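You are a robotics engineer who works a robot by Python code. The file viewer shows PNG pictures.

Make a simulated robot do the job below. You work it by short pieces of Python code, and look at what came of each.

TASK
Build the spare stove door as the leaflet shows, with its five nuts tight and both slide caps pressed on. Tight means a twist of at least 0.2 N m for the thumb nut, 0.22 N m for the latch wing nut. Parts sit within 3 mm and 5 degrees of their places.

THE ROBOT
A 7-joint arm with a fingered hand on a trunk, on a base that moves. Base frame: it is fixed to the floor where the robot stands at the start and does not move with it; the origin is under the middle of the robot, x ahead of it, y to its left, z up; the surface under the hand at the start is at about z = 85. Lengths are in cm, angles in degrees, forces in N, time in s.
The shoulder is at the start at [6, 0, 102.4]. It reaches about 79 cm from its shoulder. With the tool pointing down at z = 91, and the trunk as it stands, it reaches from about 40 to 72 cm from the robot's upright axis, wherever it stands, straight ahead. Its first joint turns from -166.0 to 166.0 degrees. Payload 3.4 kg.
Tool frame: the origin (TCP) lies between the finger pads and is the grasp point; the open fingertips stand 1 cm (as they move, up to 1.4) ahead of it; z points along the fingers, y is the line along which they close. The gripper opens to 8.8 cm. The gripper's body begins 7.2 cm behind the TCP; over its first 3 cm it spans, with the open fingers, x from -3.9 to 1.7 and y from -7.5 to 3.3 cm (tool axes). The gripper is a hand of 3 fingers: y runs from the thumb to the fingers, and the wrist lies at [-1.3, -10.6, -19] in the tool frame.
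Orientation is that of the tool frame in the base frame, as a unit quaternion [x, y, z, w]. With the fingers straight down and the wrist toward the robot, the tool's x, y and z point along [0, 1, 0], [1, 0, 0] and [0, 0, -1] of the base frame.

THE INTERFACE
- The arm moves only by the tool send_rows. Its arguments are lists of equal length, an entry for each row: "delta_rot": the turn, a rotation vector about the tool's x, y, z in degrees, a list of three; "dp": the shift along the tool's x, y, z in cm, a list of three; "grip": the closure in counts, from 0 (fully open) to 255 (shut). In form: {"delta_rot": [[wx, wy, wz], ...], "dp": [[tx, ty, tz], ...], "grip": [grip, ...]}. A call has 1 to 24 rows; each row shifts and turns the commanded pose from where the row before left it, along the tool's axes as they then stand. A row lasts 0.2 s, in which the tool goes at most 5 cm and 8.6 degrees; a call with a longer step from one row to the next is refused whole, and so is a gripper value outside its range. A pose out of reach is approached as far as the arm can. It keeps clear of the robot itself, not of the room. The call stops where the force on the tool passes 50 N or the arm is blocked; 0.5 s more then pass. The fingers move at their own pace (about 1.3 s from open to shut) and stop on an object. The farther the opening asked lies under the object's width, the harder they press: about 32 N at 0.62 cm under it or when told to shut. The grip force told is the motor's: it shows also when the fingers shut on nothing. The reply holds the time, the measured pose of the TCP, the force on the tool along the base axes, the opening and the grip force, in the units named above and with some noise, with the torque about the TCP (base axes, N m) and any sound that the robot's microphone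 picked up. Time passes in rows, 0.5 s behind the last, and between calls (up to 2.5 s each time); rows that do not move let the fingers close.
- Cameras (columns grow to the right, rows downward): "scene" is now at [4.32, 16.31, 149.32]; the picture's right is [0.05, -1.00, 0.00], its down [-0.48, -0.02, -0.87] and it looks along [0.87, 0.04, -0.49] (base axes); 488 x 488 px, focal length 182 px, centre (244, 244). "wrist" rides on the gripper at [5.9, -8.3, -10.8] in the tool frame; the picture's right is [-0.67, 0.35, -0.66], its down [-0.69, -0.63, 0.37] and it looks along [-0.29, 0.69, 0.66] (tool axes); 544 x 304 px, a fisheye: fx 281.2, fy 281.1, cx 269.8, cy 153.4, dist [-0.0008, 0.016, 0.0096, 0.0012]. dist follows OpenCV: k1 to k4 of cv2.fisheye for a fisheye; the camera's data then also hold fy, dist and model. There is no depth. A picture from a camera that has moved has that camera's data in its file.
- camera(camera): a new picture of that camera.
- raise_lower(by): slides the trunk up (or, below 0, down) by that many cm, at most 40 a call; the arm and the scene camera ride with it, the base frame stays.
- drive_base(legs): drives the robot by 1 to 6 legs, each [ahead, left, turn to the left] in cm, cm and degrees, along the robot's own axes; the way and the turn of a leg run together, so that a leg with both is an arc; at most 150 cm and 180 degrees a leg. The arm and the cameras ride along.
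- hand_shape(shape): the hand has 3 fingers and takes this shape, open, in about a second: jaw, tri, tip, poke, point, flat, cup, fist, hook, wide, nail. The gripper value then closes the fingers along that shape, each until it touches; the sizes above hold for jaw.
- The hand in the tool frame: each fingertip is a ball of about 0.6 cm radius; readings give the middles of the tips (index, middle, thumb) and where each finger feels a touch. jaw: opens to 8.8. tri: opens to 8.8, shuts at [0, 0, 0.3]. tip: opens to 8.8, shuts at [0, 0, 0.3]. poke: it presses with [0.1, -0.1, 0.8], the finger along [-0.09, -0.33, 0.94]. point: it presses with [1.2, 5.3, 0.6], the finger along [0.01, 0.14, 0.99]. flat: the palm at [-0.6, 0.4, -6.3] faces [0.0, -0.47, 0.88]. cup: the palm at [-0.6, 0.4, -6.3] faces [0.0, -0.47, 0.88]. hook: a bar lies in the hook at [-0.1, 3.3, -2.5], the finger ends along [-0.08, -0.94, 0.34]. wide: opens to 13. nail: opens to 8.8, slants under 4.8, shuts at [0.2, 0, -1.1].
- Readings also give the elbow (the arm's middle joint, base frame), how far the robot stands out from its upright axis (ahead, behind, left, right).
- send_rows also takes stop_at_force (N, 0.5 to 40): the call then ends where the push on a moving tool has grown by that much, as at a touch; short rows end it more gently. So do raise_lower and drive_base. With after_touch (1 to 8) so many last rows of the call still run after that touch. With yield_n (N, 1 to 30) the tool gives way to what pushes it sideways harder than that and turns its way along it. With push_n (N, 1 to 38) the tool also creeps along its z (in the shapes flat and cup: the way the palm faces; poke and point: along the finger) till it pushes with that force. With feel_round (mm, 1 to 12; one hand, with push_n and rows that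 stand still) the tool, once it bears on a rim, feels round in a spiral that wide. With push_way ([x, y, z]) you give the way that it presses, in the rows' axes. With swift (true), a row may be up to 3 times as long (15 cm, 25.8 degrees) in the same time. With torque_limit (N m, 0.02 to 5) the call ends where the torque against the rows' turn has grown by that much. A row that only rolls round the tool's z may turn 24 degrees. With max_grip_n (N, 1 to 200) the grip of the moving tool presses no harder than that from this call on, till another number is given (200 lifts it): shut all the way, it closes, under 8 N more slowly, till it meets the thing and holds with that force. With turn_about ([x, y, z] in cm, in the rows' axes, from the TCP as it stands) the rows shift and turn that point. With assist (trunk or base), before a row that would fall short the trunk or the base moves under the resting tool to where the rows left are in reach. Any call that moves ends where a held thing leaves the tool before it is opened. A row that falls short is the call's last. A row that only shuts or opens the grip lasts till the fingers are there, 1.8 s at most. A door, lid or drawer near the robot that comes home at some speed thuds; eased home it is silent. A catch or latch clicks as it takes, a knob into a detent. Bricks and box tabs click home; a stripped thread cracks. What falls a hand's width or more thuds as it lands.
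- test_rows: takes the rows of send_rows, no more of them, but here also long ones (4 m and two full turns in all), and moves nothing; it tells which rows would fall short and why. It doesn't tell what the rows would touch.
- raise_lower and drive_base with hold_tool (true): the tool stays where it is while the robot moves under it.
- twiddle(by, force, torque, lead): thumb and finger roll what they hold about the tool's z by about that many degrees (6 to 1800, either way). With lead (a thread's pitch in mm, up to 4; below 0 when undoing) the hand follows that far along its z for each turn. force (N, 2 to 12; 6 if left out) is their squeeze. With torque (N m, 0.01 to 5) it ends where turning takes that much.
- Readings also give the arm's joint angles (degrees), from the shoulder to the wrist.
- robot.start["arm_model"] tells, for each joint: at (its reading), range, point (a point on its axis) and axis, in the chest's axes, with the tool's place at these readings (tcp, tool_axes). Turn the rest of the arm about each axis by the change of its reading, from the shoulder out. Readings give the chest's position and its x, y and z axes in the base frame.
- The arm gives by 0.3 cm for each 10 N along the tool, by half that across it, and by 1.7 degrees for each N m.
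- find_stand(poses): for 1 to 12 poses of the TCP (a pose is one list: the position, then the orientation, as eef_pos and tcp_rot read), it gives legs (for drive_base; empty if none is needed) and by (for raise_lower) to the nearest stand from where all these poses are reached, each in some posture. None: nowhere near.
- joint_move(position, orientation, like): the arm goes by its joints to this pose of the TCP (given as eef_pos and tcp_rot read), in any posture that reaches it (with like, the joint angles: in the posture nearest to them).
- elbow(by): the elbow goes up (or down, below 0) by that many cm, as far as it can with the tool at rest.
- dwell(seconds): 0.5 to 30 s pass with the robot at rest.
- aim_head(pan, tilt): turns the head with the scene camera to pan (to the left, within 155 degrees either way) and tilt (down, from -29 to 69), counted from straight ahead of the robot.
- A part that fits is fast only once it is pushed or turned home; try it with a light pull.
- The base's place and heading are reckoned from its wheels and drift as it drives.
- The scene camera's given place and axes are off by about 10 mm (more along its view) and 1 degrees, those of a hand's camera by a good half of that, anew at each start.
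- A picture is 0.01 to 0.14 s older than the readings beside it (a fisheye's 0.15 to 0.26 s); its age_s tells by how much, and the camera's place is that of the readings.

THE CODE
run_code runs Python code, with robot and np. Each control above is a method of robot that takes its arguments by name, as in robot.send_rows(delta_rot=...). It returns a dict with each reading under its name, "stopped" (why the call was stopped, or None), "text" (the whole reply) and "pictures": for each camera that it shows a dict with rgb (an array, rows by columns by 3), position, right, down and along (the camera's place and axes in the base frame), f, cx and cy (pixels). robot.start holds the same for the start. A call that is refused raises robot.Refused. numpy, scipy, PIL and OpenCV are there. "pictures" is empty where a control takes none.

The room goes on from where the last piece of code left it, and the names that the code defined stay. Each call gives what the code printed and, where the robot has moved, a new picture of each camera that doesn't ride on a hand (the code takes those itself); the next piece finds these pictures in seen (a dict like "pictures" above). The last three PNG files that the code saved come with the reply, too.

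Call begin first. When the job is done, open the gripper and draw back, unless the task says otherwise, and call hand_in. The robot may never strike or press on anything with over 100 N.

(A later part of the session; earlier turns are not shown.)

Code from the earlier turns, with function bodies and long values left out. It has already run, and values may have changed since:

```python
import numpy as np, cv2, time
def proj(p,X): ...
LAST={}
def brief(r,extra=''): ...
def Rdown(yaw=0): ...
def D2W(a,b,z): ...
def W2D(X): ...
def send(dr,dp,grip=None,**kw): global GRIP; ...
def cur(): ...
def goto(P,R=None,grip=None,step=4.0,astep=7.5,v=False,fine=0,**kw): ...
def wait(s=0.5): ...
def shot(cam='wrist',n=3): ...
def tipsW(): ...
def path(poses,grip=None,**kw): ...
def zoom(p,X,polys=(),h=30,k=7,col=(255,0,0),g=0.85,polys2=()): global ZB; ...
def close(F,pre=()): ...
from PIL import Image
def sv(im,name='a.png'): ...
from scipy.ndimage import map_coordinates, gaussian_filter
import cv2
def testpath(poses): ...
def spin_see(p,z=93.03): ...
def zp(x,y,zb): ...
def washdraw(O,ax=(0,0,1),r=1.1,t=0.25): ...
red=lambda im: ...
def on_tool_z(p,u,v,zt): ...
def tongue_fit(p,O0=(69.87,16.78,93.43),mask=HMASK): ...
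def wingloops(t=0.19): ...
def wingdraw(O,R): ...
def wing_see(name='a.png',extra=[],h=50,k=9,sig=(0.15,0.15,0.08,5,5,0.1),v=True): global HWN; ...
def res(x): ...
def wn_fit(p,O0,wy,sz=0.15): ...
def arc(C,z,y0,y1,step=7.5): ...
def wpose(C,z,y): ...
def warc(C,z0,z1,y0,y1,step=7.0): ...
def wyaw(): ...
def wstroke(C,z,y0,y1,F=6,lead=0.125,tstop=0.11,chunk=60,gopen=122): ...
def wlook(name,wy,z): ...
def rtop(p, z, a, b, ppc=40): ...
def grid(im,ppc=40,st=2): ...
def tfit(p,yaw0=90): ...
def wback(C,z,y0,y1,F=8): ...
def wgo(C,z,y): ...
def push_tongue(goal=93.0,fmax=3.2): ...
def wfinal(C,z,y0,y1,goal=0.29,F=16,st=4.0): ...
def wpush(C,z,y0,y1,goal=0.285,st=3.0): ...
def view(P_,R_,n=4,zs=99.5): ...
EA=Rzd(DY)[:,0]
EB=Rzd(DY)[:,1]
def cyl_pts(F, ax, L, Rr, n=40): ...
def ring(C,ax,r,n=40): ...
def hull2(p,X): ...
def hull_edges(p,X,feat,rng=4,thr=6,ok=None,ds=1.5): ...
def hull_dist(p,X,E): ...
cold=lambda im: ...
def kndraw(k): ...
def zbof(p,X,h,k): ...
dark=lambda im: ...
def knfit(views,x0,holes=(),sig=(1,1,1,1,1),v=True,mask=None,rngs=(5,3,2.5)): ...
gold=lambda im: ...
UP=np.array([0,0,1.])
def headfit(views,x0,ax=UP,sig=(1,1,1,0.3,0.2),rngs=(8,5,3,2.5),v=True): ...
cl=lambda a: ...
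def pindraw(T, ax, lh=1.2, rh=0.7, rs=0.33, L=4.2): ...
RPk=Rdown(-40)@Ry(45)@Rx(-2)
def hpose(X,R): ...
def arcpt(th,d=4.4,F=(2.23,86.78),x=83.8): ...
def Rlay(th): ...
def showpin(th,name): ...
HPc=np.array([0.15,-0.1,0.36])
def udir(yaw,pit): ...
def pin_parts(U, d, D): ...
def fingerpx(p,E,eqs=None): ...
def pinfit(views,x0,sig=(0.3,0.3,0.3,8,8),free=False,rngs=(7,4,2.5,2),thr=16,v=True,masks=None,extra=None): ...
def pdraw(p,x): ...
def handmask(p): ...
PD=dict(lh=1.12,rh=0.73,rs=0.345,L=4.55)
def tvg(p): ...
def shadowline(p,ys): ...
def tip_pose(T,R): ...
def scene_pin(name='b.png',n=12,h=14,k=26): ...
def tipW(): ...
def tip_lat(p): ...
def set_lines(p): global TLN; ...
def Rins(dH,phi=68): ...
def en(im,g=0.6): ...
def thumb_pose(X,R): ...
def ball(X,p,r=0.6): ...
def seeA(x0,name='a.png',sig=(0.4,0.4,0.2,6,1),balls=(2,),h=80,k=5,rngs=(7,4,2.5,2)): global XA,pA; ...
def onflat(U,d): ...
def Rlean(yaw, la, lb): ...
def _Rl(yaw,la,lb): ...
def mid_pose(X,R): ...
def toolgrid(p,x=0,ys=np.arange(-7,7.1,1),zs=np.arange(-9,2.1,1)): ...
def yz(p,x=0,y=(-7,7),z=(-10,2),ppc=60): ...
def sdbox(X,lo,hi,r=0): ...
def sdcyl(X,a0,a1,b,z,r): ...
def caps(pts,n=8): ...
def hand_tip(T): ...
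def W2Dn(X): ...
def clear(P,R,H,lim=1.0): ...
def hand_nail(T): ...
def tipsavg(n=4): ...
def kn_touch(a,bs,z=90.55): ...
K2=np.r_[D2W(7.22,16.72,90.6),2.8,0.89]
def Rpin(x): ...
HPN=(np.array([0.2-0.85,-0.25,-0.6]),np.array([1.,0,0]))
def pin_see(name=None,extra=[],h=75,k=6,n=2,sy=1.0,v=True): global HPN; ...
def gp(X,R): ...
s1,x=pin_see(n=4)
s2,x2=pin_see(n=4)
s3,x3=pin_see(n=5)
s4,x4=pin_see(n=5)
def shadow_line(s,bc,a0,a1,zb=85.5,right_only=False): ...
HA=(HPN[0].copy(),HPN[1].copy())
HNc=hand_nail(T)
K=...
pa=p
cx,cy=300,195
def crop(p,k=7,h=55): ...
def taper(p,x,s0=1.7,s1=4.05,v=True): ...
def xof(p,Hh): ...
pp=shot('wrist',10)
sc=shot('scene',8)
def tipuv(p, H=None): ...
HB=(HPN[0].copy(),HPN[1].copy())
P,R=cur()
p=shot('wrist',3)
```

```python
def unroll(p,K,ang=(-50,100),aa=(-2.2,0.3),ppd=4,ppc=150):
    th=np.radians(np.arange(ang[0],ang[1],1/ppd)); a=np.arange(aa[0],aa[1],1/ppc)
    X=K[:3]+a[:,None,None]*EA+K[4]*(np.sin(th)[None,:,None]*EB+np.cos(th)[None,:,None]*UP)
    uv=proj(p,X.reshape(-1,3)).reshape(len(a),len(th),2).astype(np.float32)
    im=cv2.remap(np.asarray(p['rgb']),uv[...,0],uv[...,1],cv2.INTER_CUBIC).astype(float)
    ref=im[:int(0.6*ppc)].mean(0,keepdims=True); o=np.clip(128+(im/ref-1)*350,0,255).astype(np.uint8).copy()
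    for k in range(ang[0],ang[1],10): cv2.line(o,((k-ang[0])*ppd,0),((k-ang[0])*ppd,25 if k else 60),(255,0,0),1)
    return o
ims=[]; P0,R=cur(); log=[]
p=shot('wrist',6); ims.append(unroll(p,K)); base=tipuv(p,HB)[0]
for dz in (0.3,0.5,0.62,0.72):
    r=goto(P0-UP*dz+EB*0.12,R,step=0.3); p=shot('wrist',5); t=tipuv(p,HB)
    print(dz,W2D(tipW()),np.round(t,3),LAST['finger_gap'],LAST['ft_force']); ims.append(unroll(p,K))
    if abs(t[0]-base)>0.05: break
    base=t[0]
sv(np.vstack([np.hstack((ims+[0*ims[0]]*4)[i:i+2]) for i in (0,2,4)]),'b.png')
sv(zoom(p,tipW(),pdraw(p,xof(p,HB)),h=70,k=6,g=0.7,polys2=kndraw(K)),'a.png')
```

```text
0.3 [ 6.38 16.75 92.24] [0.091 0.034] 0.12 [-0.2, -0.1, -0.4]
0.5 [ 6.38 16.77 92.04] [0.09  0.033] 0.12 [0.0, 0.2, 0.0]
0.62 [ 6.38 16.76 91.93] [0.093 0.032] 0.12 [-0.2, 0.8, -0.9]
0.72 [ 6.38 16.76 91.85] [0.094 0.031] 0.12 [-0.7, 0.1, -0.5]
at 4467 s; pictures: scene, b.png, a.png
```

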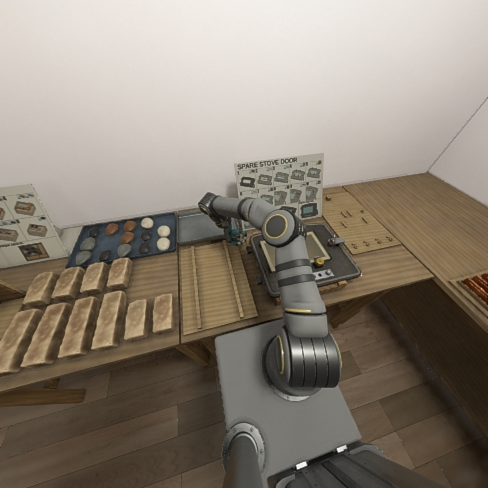

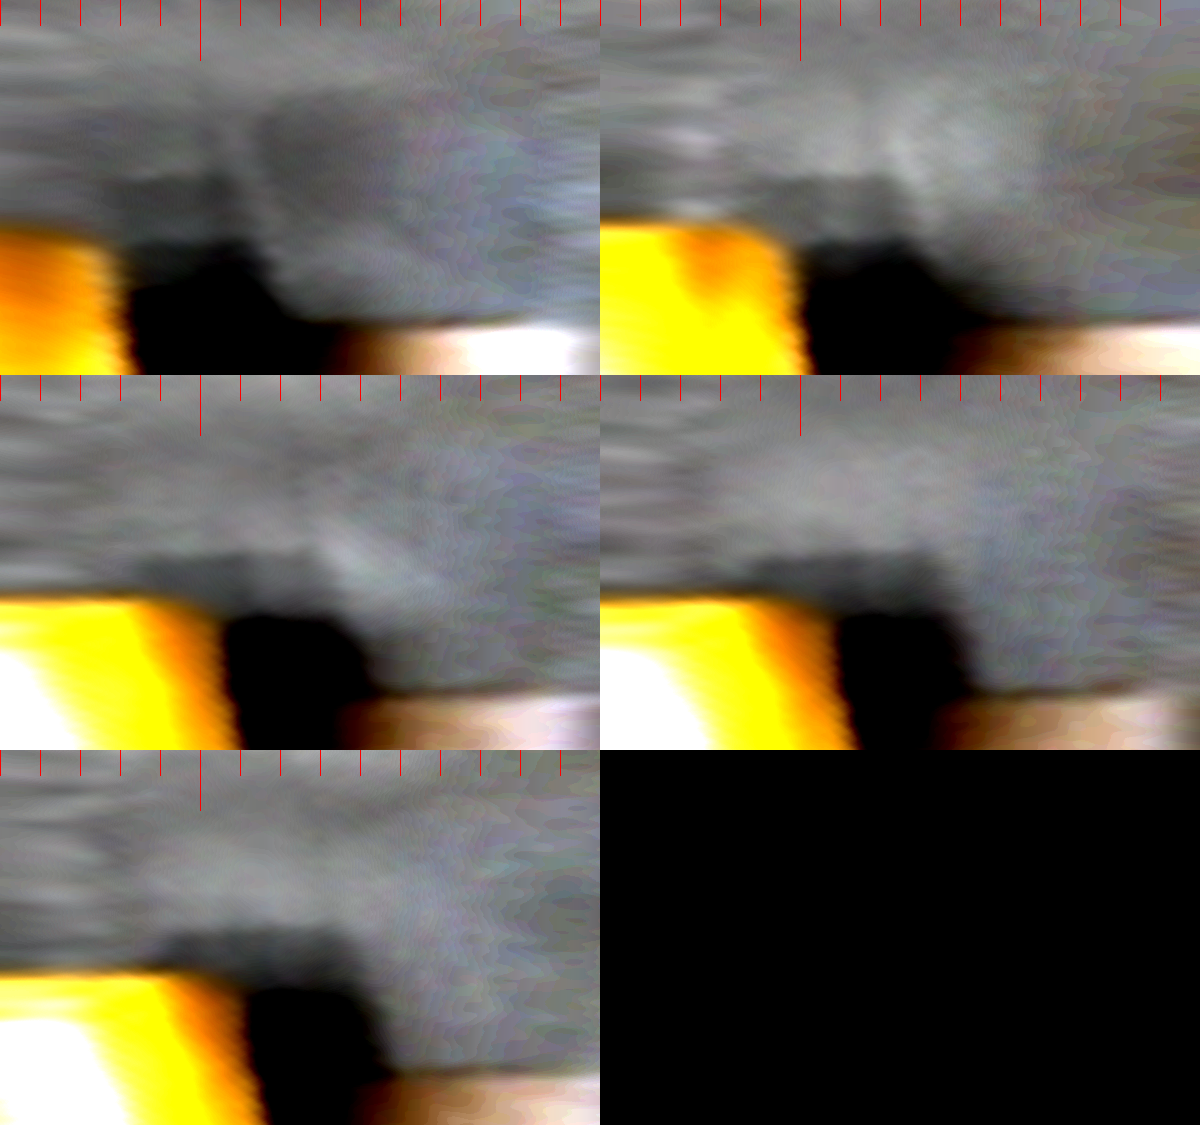

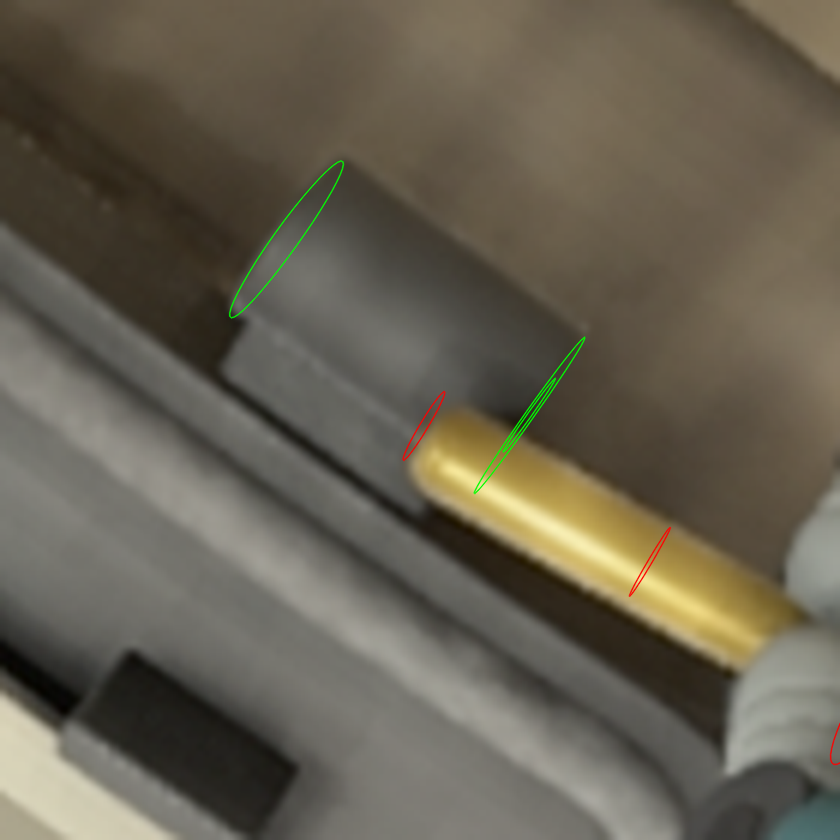

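```python
base=tipuv(p,HB)[0]
for dz in (0.80,0.87,0.94,1.01,1.08,1.15,1.22,1.29):
    r=goto(P0-UP*dz+EB*0.12,R,step=0.3); p=shot('wrist',4); t=tipuv(p,HB)
    print(dz,W2D(tipW()),np.round(t,3),LAST['finger_gap'],LAST['ft_force'],LAST.get('touch'))
    if abs(t[0]-base)>0.035: break
sv(unroll(p,K),'b.png')
sv(zoom(p,tipW(),pdraw(p,xof(p,HB)),h=70,k=6,g=0.7,polys2=kndraw(K)),'a.png')
```

```text
0.8 [ 6.38 16.75 91.76] [0.096 0.032] 0.12 [0.4, -0.1, -0.7] [[0.29, 0.12, -0.69], None, [-0.01, -0.63, -0.55]]
0.87 [ 6.38 16.76 91.68] [0.071 0.004] 0.08 [-0.6, 0.2, 0.1] [[-0.02, 0.21, -0.45], None, [0.11, -0.58, -0.63]]
0.94 [ 6.38 16.76 91.62] [ 0.078 -0.005] 0.07 [0.2, 0.5, -0.1] [[-0.08, 0.22, -0.62], None, [0.19, -0.58, -0.62]]
1.01 [ 6.38 16.76 91.54] [ 0.093 -0.02 ] 0.04 [0.7, -1.0, 0.5] [[0.13, 0.2, -0.64], None, [0.51, -0.62, -0.56]]
1.08 [ 6.37 16.76 91.47] [-0.002 -0.008] 0.04 [0.0, 0.2, 0.5] [[0.02, 0.18, -0.59], None, [0.44, -0.69, -0.6]]
at 4470 s; pictures: scene, b.png, a.png
```

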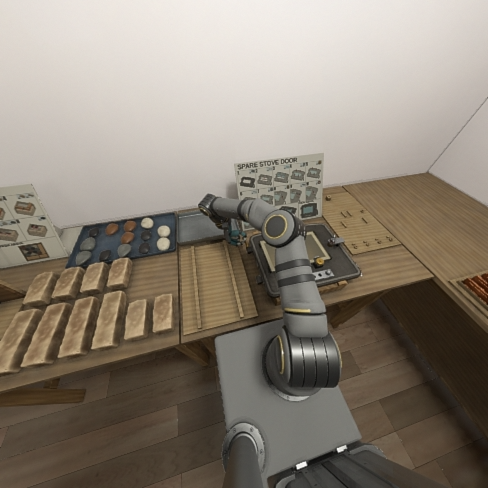

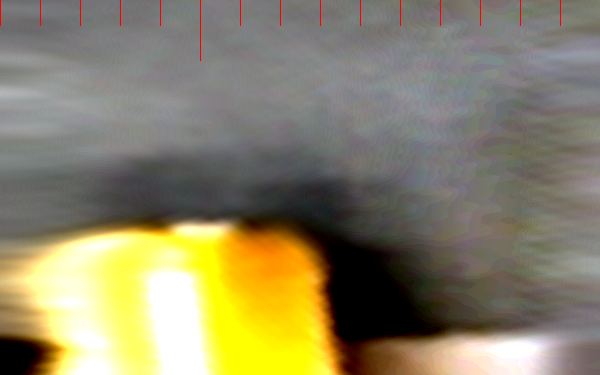

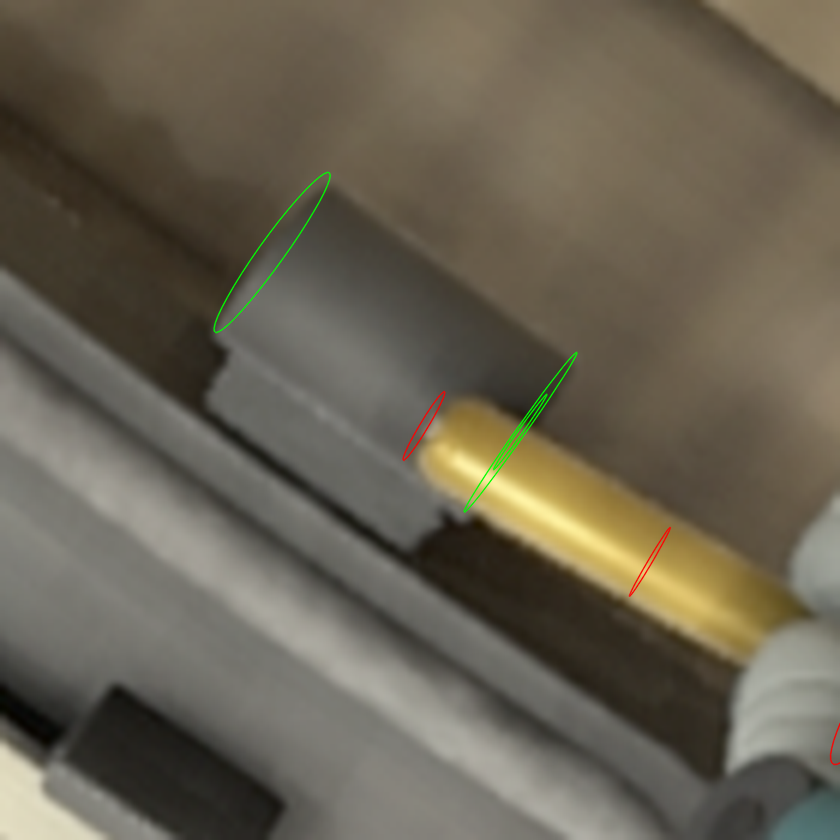

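```python
print(LAST['fingertips'])
for dz in (0.9,0.7,0.5):
    r=goto(P0-UP*dz+EB*0.12,R,step=0.3); p=shot('wrist',4); t=tipuv(p,HB)
    print(dz,W2D(tipW()),np.round(t,3),LAST['finger_gap'],LAST.get('touch'),LAST['fingertips'])
sv(unroll(p,K),'b.png')
sv(np.hstack([crop(pp,6),crop(p,6)]),'a.png')
```

```text
[[0.31, 0.49, -0.98], [-0.66, -0.14, -4.74], [0.2, -1.01, -1.26]]
0.9 [ 6.37 16.77 91.65] [-0.062  0.003] 0.04 [[0.12, 0.22, -0.57], None, [0.06, -0.5, -0.49]] [[0.31, 0.49, -0.98], [-0.66, -0.14, -4.74], [0.19, -0.99, -1.1]]
0.7 [ 6.37 16.76 91.85] [-0.048 -0.002] 0.04 [[0.12, 0.15, -0.59], None, [-0.03, -0.54, -0.47]] [[0.31, 0.49, -0.98], [-0.66, -0.14, -4.74], [0.19, -0.99, -1.1]]
0.5 [ 6.37 16.77 92.06] [-0.048 -0.001] 0.04 [[0.08, 0.2, -0.55], None, [0.0, -0.45, -0.52]] [[0.31, 0.49, -0.98], [-0.66, -0.14, -4.74], [0.19, -0.99, -1.1]]
at 4472 s; pictures: scene, b.png, a.png
```

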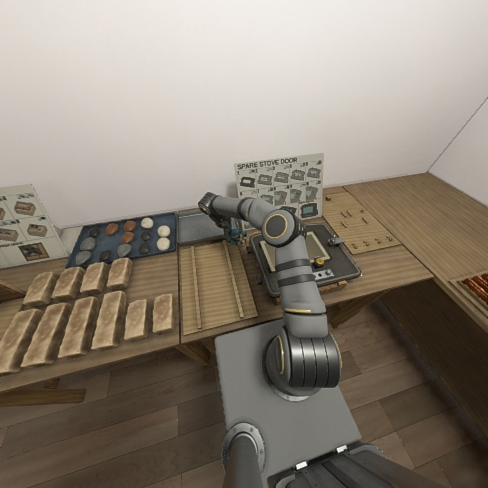

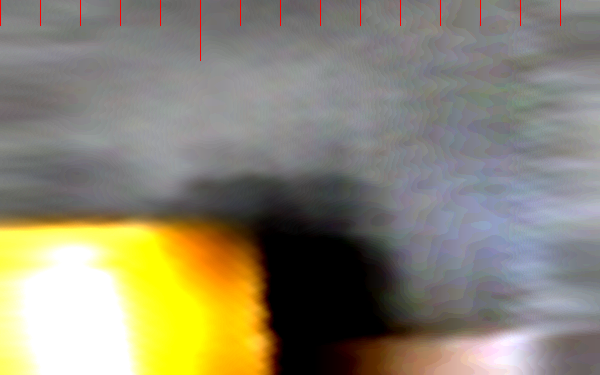

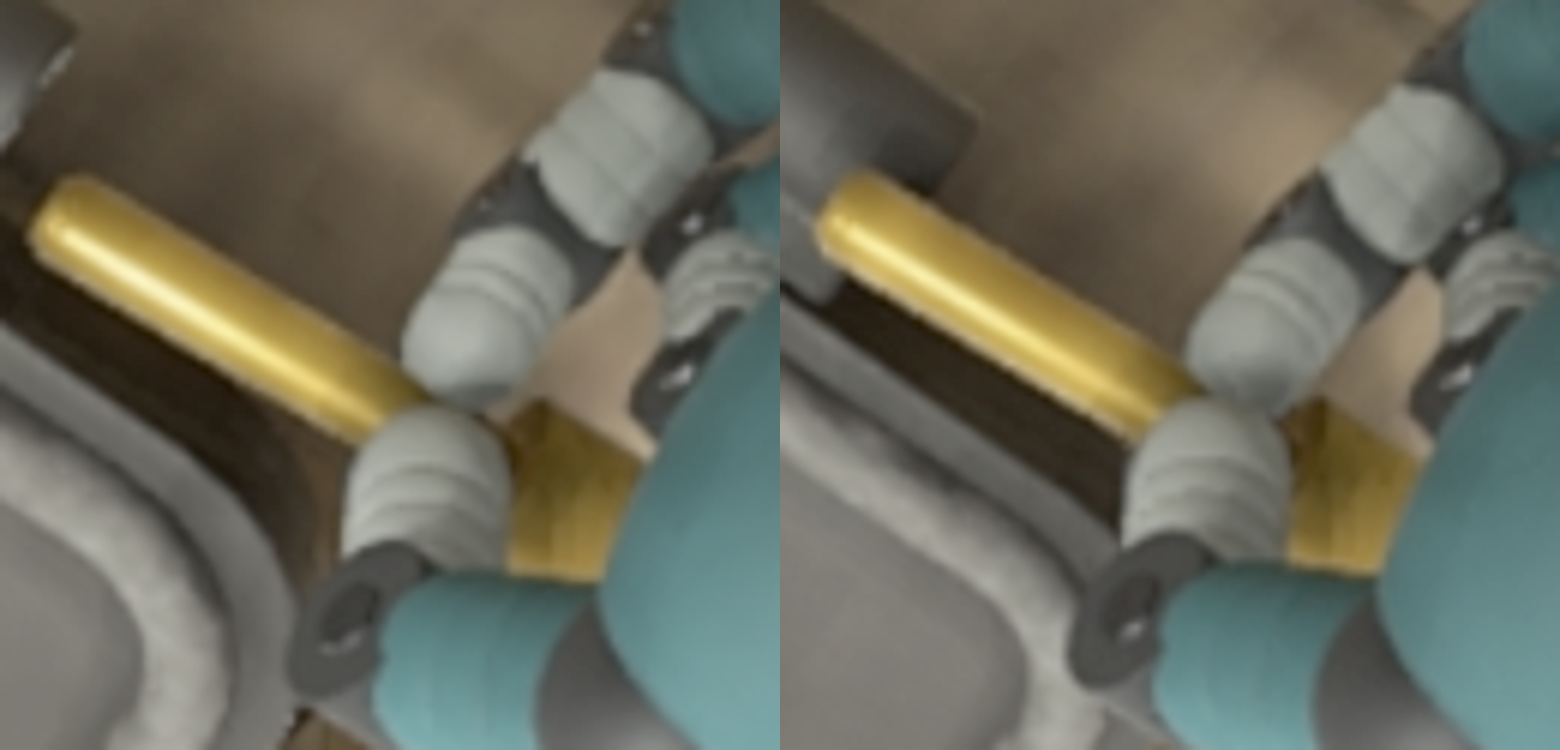

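```python
PRI=[-0.22,-0.58,-2.2]; p,x=pin_see(n=3,sy=0.05); HC=(HPN[0].copy(),HPN[1].copy())
RI2=Rins(HPN[1],65); KB=D2W(7.12,16.78,90.6)
ps=[tip_pose(D2W(7.7,16.8,92.1),RI2),tip_pose(KB+EA*0.45,RI2),tip_pose(KB-EA*2.4,RI2)]
tx=testpath(ps); print(tx,[clear(*q,HNc,1.0) for q in ps])
if tx.startswith('every'):
    r=goto(*ps[0],step=0.7,astep=3); r=goto(*ps[1],step=0.6); r=wait(0.5); print(LAST['joint angles'])
    p,x=pin_see(n=3,sy=0.05); print(np.round(tipuv(p,HC),3))
    K=knfit([p],np.r_[KB,2.8,0.89],sig=(0.5,0.5,0.005,0.01,0.01),mask=lambda p,E:hull_dist(p,pin_parts(x[:3],udir(*x[3:]),PD)[1],E)<4); print('knuckle',W2D(K[:3]))
    sv(zoom(p,K[:3]+EA*0.3,pdraw(p,x),h=55,k=8,g=0.75,polys2=kndraw(K)),'a.png'); sv(zoom(p,K[:3]+EA*0.3,h=55,k=8,g=0.6),'b.png')
```

```text
t 4471.8 tip [ 6.42 16.84 92.05] | tool: U [-0.54 -0.16 -0.82] tip [ 3.81 -0.33  0.51] yaw,pitch [-2.2 16.9] 0.04 [[0.08, 0.2, -0.55], None, [0.0, -0.45, -0.52]]
every row is in reach
fingertips at the last pose, as now bent (base frame): [[77.2, 52.6, 90.2], [79.1, 55.4, 92.3], [77.3, 52.1, 91.6]] [{}, {}, {'th-door': 0.91, 'ix-kn2': 0.94}]
[10.3, 69.5, 49.8, 56.0, -64.2, 97.0, -41.6]
t 4474.2 tip [ 7.52 16.74 90.6 ] | tool: U [-0.49 -0.18 -0.84] tip [ 3.84 -0.35  0.55] yaw,pitch [-2.2 17.8] 0.04 [[0.1, 0.14, -0.65], None, [-0.01, -0.56, -0.49]]
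[0.027 0.025]
[75.88 51.76 90.6   2.8   0.89] [-0.  0.] [51]
knuckle [ 7.17 16.66 90.6 ]
at 4474 s; pictures: scene, a.png, b.png
```

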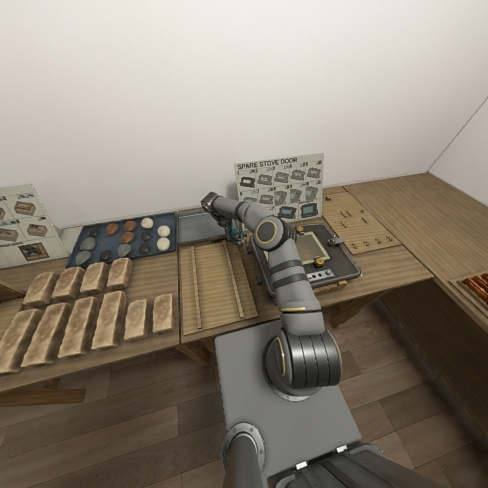

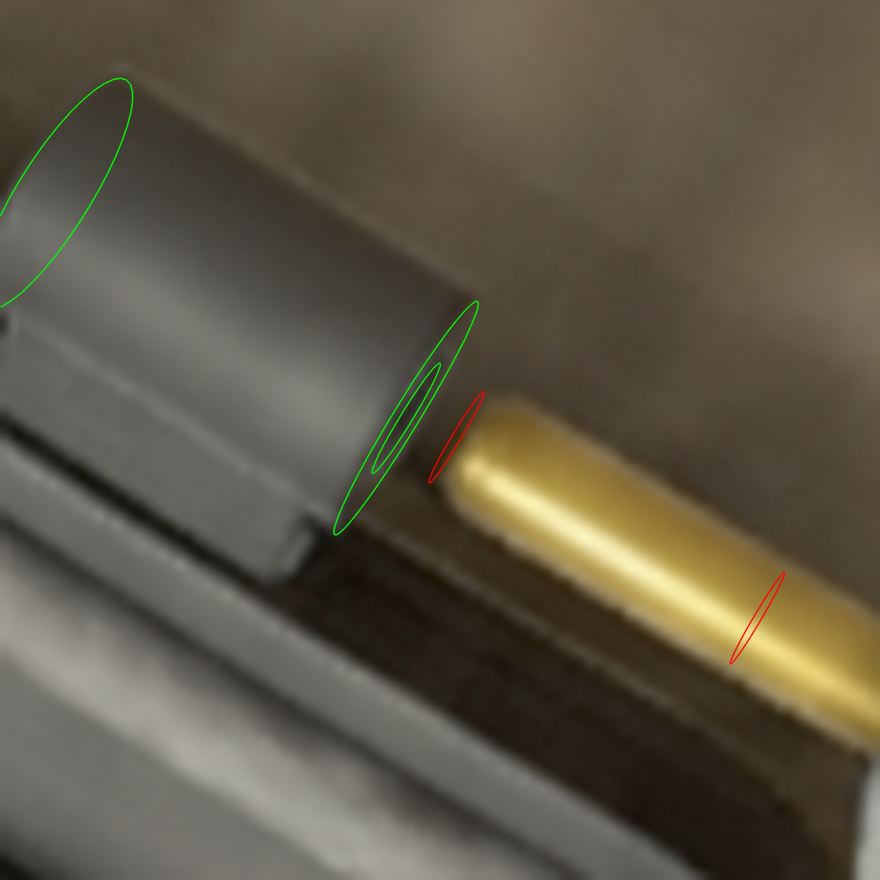

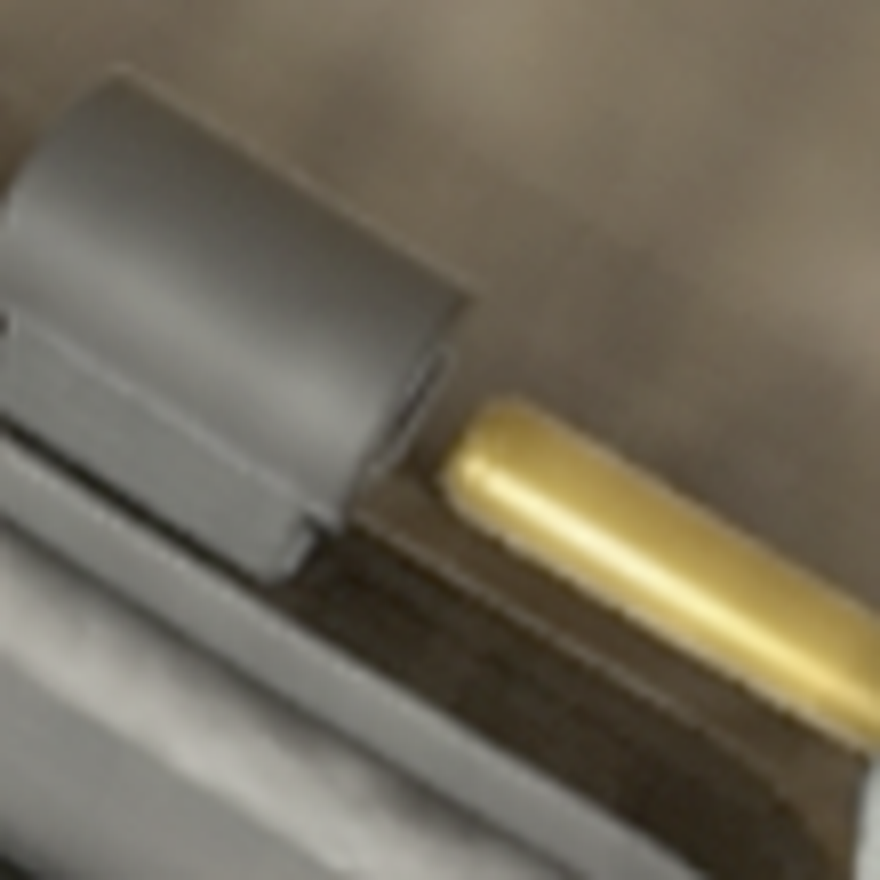

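```python
r=wait(0.5); F0=np.array(LAST['mean force']); P1,R=cur()
r=goto(P1-EA*1.35,R,step=0.12,stop_at_force=2.0); brief(r); r=wait(0.5); print((np.array(LAST['mean force'])-F0).round(2),W2D(tipW()),LAST['finger_gap'])
p=shot('wrist',3); sv(zoom(p,K[:3]+EA*0.8,pdraw(p,xof(p,HPN)),h=75,k=6,g=0.65),'a.png')
```

```text
eef_pos=[78.86, 51.72, 90.12] tcp_rot=[0.077, 0.835, -0.535, -0.101] ft_force=[-0.1, -0.1, -1.2] torque=[0.01, 0.01, -0.02] finger_gap=0.0 finger_force=4.4   touch: [[0.06, 0.09, -0.6], -, [0.05, -0.56, -0.6]] | joints allow a turn about the tool's z of: [170.0, -30.0] | stops so far: 1
[ 0.05 -0.01 -0.02] [ 6.2  16.77 90.6 ] 0.0
at 4478 s; pictures: scene, a.png
```

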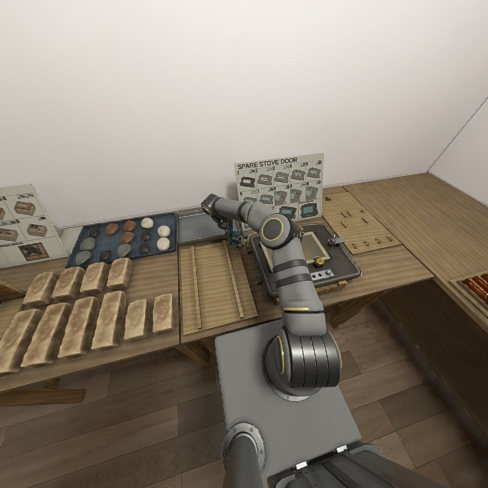

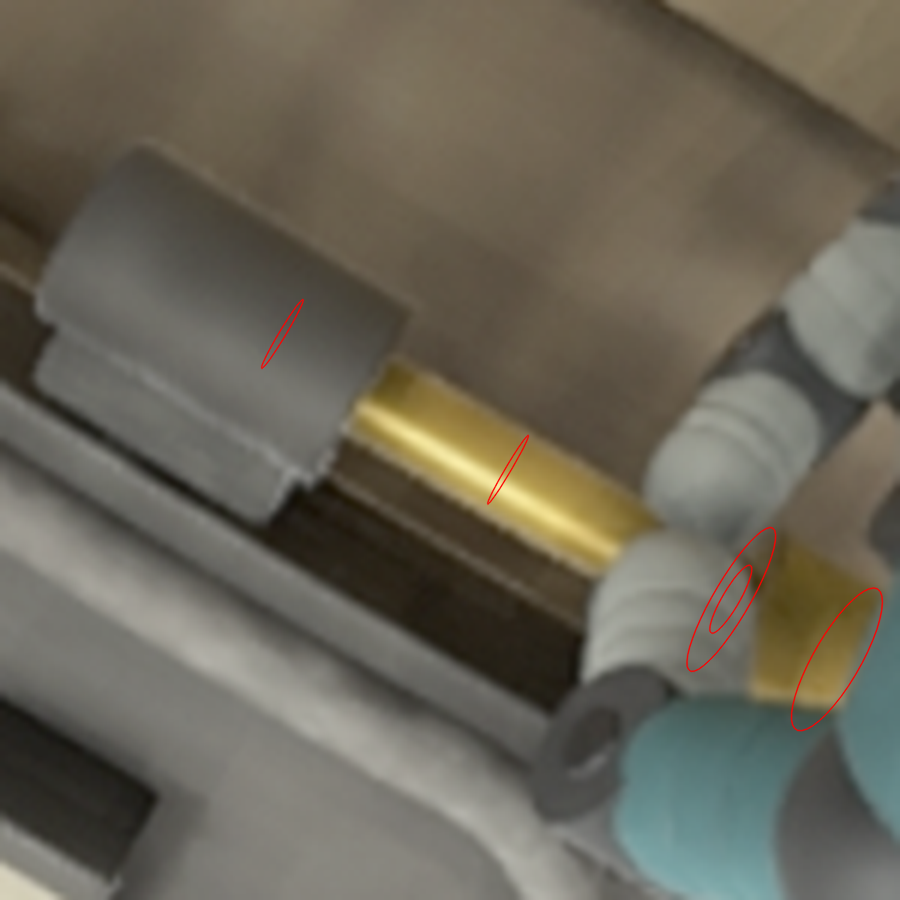

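```python
r=goto(P1-EA*3.05,R,step=0.17,stop_at_force=3.0); brief(r); r=wait(0.5); print((np.array(LAST['mean force'])-F0).round(2),W2D(tipW()),LAST['finger_gap'])
p=shot('wrist',3); sv(zoom(p,K[:3]+EA*0.5,pdraw(p,xof(p,HPN)),h=75,k=6,g=0.65),'a.png')
```

```text
eef_pos=[76.89, 51.47, 90.14] tcp_rot=[0.078, 0.835, -0.535, -0.102] ft_force=[-0.2, -0.3, 0.0] torque=[0.0, 0.0, -0.02] finger_gap=0.0 finger_force=5.2   touch: [[0.1, 0.05, -0.64], -, [0.25, -0.59, -0.6]] | joints allow a turn about the tool's z of: [170.0, -30.0] | stops so far: 1
[ 0.   -0.22 -0.2 ] [ 4.45 16.75 90.6 ] 0.0
at 4481 s; pictures: scene, a.png
```

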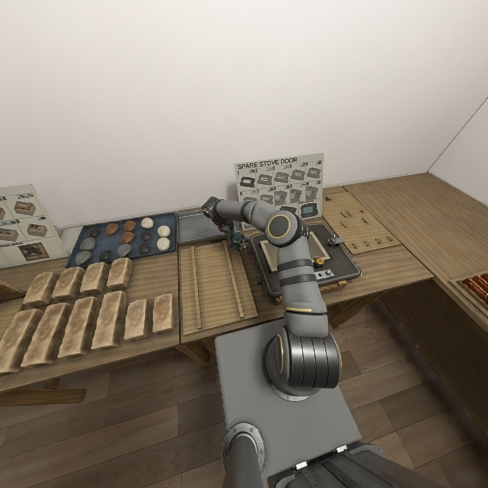

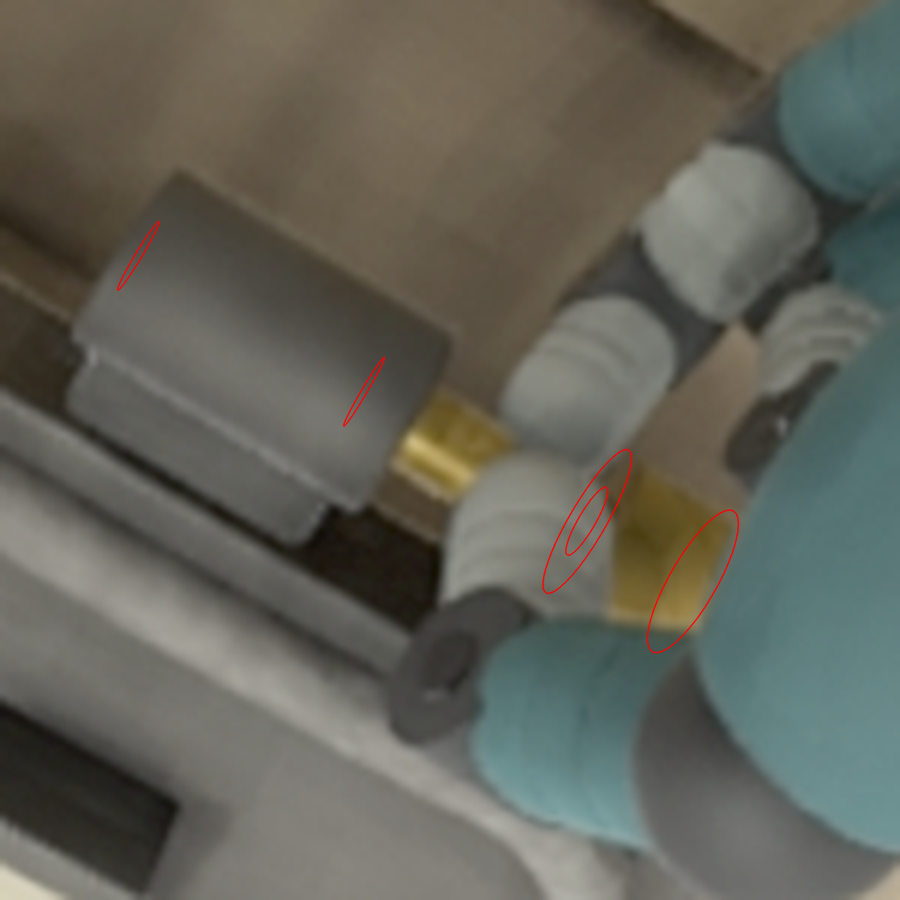

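```python
P2,R=cur()
r=send([[0,0,0]]*2,[[0,0,0]]*2,[220,188]); r=wait(0.6); print(LAST['finger_gap'],LAST.get('touch'))
p=shot('wrist',3); sv(zoom(p,K[:3]+EA*0.5,h=75,k=6,g=0.65),'a.png')
r=goto(P2+EA*3.4,R,step=0.4,stop_at_force=2.0); brief(r)
p=shot('wrist',3); x,_=pinfit([p],np.r_[KB+EA*2.0,182.8,0],sig=(0.6,0.05,0.02,1,1),masks=[handmask(p)]); print('U',W2D(x[:3]),'tips',[W2D(t) for t in tipsW()])
sv(zoom(p,K[:3]+EA*1.5,pdraw(p,x),h=75,k=6,g=0.65),'b.png')
```

```text
2.32 None
 eef_pos=[80.4, 51.71, 90.14] tcp_rot=[0.078, 0.835, -0.535, -0.102] ft_force=[0.1, -0.9, -0.9] torque=[0.03, 0.01, 0.0] finger_gap=2.32 finger_force=0.0   joints allow a turn about the tool's z of: [160.0, -20.0] | stops so far: 1
pin [ 78.11  51.91  90.6  182.09   2.69]   [(78, 74)]
U [ 9.4 16.7 90.6] tips [array([11.94, 17.92, 88.95]), array([13.59, 19.38, 92.  ]), array([11.73, 16.59, 92.29])]
at 4486 s; pictures: scene, a.png, b.png
```

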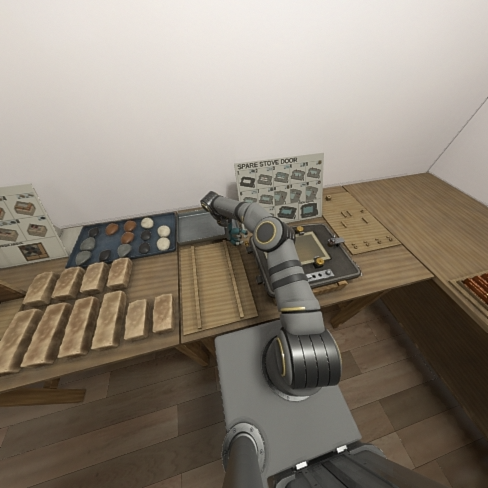

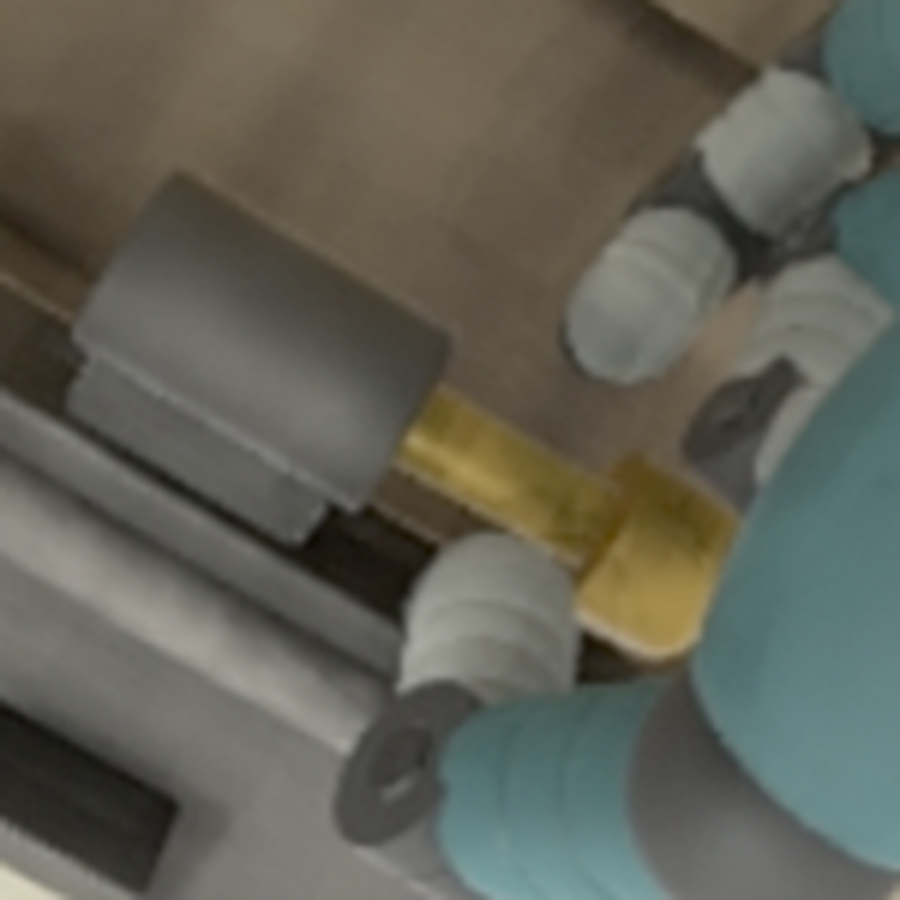

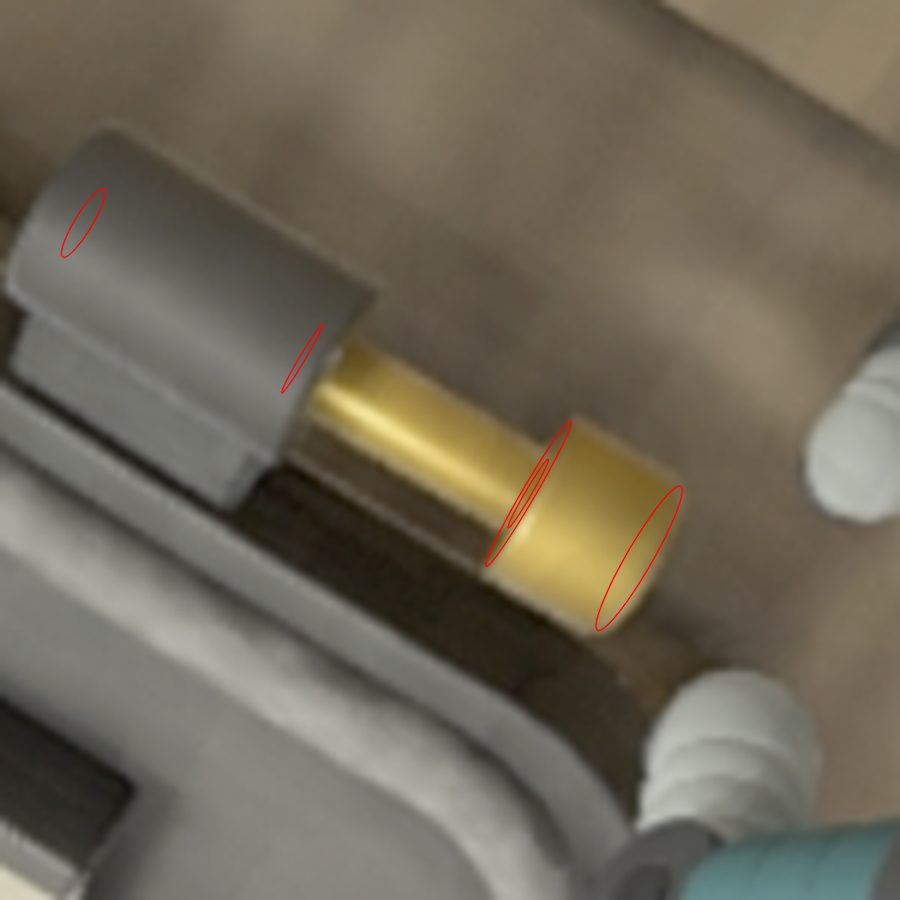

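```python
r=goto(P2+EA*3.7,R); r=close(8); T=np.array(LAST['fingertips']); MID=(T[0]+T[2])/2; F0=np.array(LAST['mean force'])
Ps,_=mid_pose(D2W(12.0,16.95,90.62),R); print(W2D(cur()[0]+R@MID))
r=goto(Ps,R,step=0.3)
r=goto(Ps-EA*2.3,R,step=0.2,stop_at_force=4.0); brief(r); r=wait(0.5); print((np.array(LAST['mean force'])-F0).round(2),W2D(cur()[0]+R@MID))
p=shot('wrist',3); sv(zoom(p,K[:3]+EA*0.5,h=75,k=6,g=0.65),'a.png')
if not r.get('stopped'):
    r=goto(Ps-EA*3.4,R,step=0.08,stop_at_force=4.0); brief(r); r=wait(0.5); print((np.array(LAST['mean force'])-F0).round(2),W2D(cur()[0]+R@MID))
    p=shot('wrist',3); sv(zoom(p,K[:3]-EA*0.5,h=75,k=6,g=0.65),'b.png')
```

```text
eef_pos=[80.7, 51.59, 90.01] tcp_rot=[0.078, 0.835, -0.535, -0.101] ft_force=[-0.1, -0.6, -0.1] torque=[0.0, -0.01, 0.02] finger_gap=0.0 finger_force=8.2   mean force: [0.27, 0.09, -0.19] | stops so far: 1
[12.03 17.17 90.82]
 eef_pos=[78.46, 51.31, 89.84] tcp_rot=[0.078, 0.835, -0.535, -0.101] ft_force=[-0.3, 0.4, -1.0] torque=[0.0, -0.02, 0.0] finger_gap=0.0 finger_force=7.9   joints allow a turn about the tool's z of: [170.0, -30.0] | stops so far: 1
[-0.36 -0.3   0.45] [ 9.71 16.95 90.62]
goto eef_pos=[77.54, 51.27, 89.87] tcp_rot=[0.079, 0.835, -0.535, -0.102] ft_force=[4.3, 0.8, -1.6] torque=[0.01, -0.02, -0.07] finger_gap=0.0 finger_force=7.8 STOP: stopped in row 14: the force on the tool changed by as much as was asked; the commanded pose now lies on the row's line, as far along as the tool got joints allow a turn about the tool's z of: [170.0, -30.0] | stops so far: 1 | stopped in row 14: the force on the tool changed by as much as was asked; the commanded pose now lies on the row's line, as far along as the tool got
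 eef_pos=[77.54, 51.27, 89.87] tcp_rot=[0.079, 0.835, -0.535, -0.102] ft_force=[4.3, 0.8, -1.6] torque=[0.01, -0.02, -0.07] finger_gap=0.0 finger_force=7.8 STOP: stopped in row 14: the force on the tool changed by as much as was asked; the commanded pose now lies on the row's line, as far along as the tool got joints allow a turn about the tool's z of: [170.0, -30.0] | stops so far: 1 | stopped in row 14: the force on the tool changed by as much as was asked; the commanded pose now lies on the row's line, as far along as the tool got
[ 4.28 -0.2  -1.04] [ 8.89 16.88 90.53]
at 4497 s; pictures: scene, a.png, b.png
```

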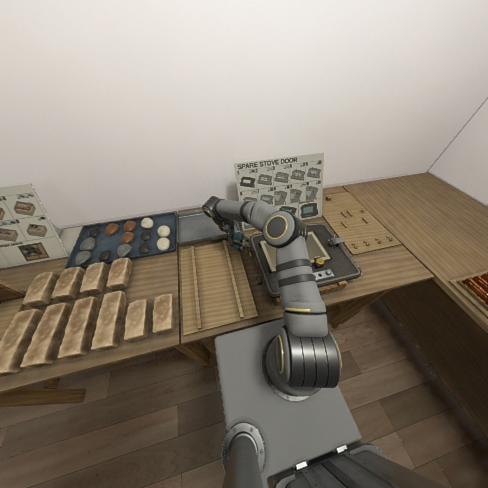

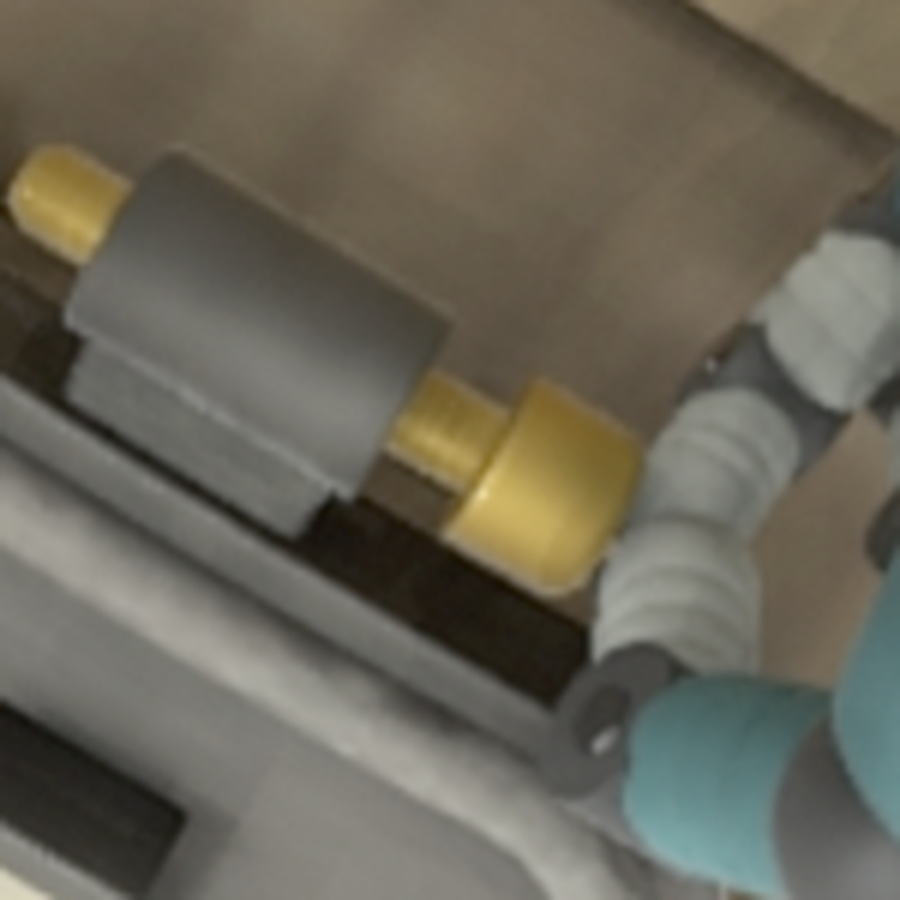

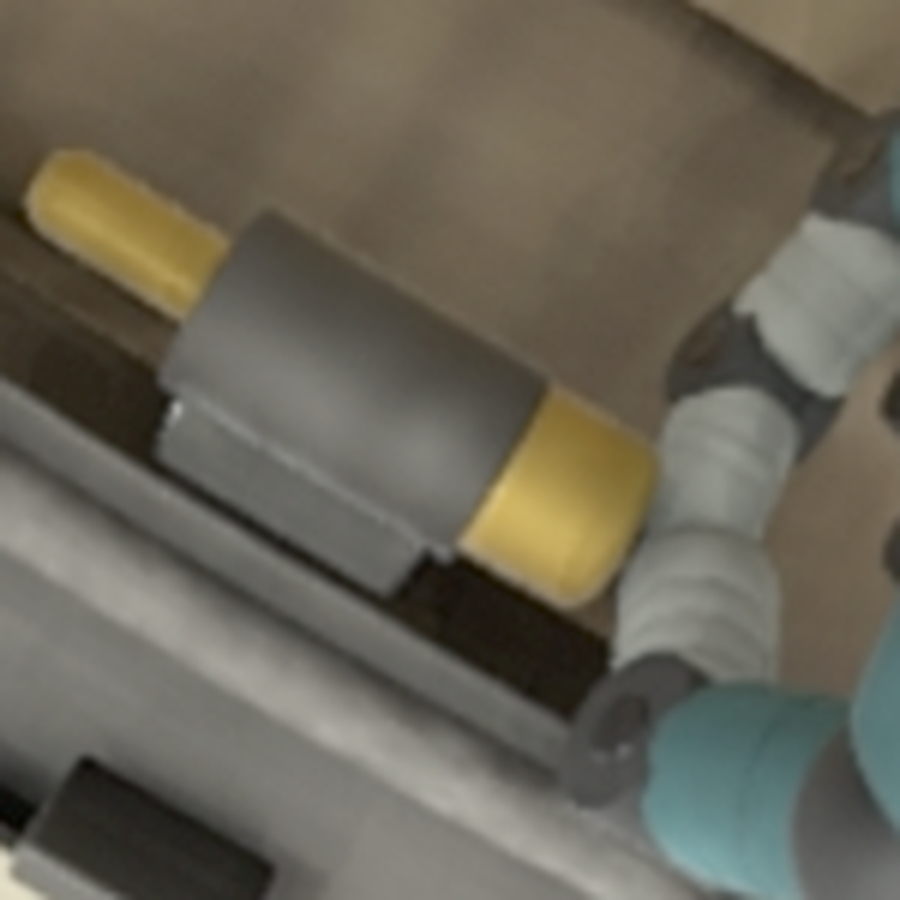

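```python
P,R=cur(); r=goto(P+EA*1.2,R,step=0.3); r=goto(P+EA*1.2+UP*3+EB*1,R,step=1.0); r=wait(0.6)
p=shot('wrist',3); sv(zoom(p,K[:3]-EA*0.8,h=60,k=7,g=0.65),'a.png')
ps=[(D2W(9,19,99),Rins(np.array([1.,0,0]),20)),(D2W(7,16,104),Rdown(60)),(D2W(5,10,106),Rdown(0))]
print(testpath(ps)); r=path(ps); brief(r); print(LAST['joint angles'])
print(HPc, RPk.round(2))
```

```text
every row is in reach
fingertips at the last pose, as now bent (base frame): [[74.3, 45.5, 107.1], [74.0, 44.3, 110.9], [73.5, 45.2, 107.2]]
 eef_pos=[74.21, 45.12, 106.09] tcp_rot=[0.704, 0.71, 0.002, -0.001] ft_force=[0.7, 0.2, -0.3] torque=[-0.02, -0.01, 0.02] finger_gap=0.0 finger_force=8.2   joints allow a turn about the tool's z of: [160.0, -130.0] | stops so far: 1
[118.2, 20.9, 114.2, 120.0, -27.5, 33.5, 11.8]
[ 0.15 -0.1   0.36] [[ 0.45  0.75  0.48]
 [ 0.54 -0.66  0.52]
 [ 0.71  0.02 -0.71]]
at 4504 s; pictures: scene, a.png
```

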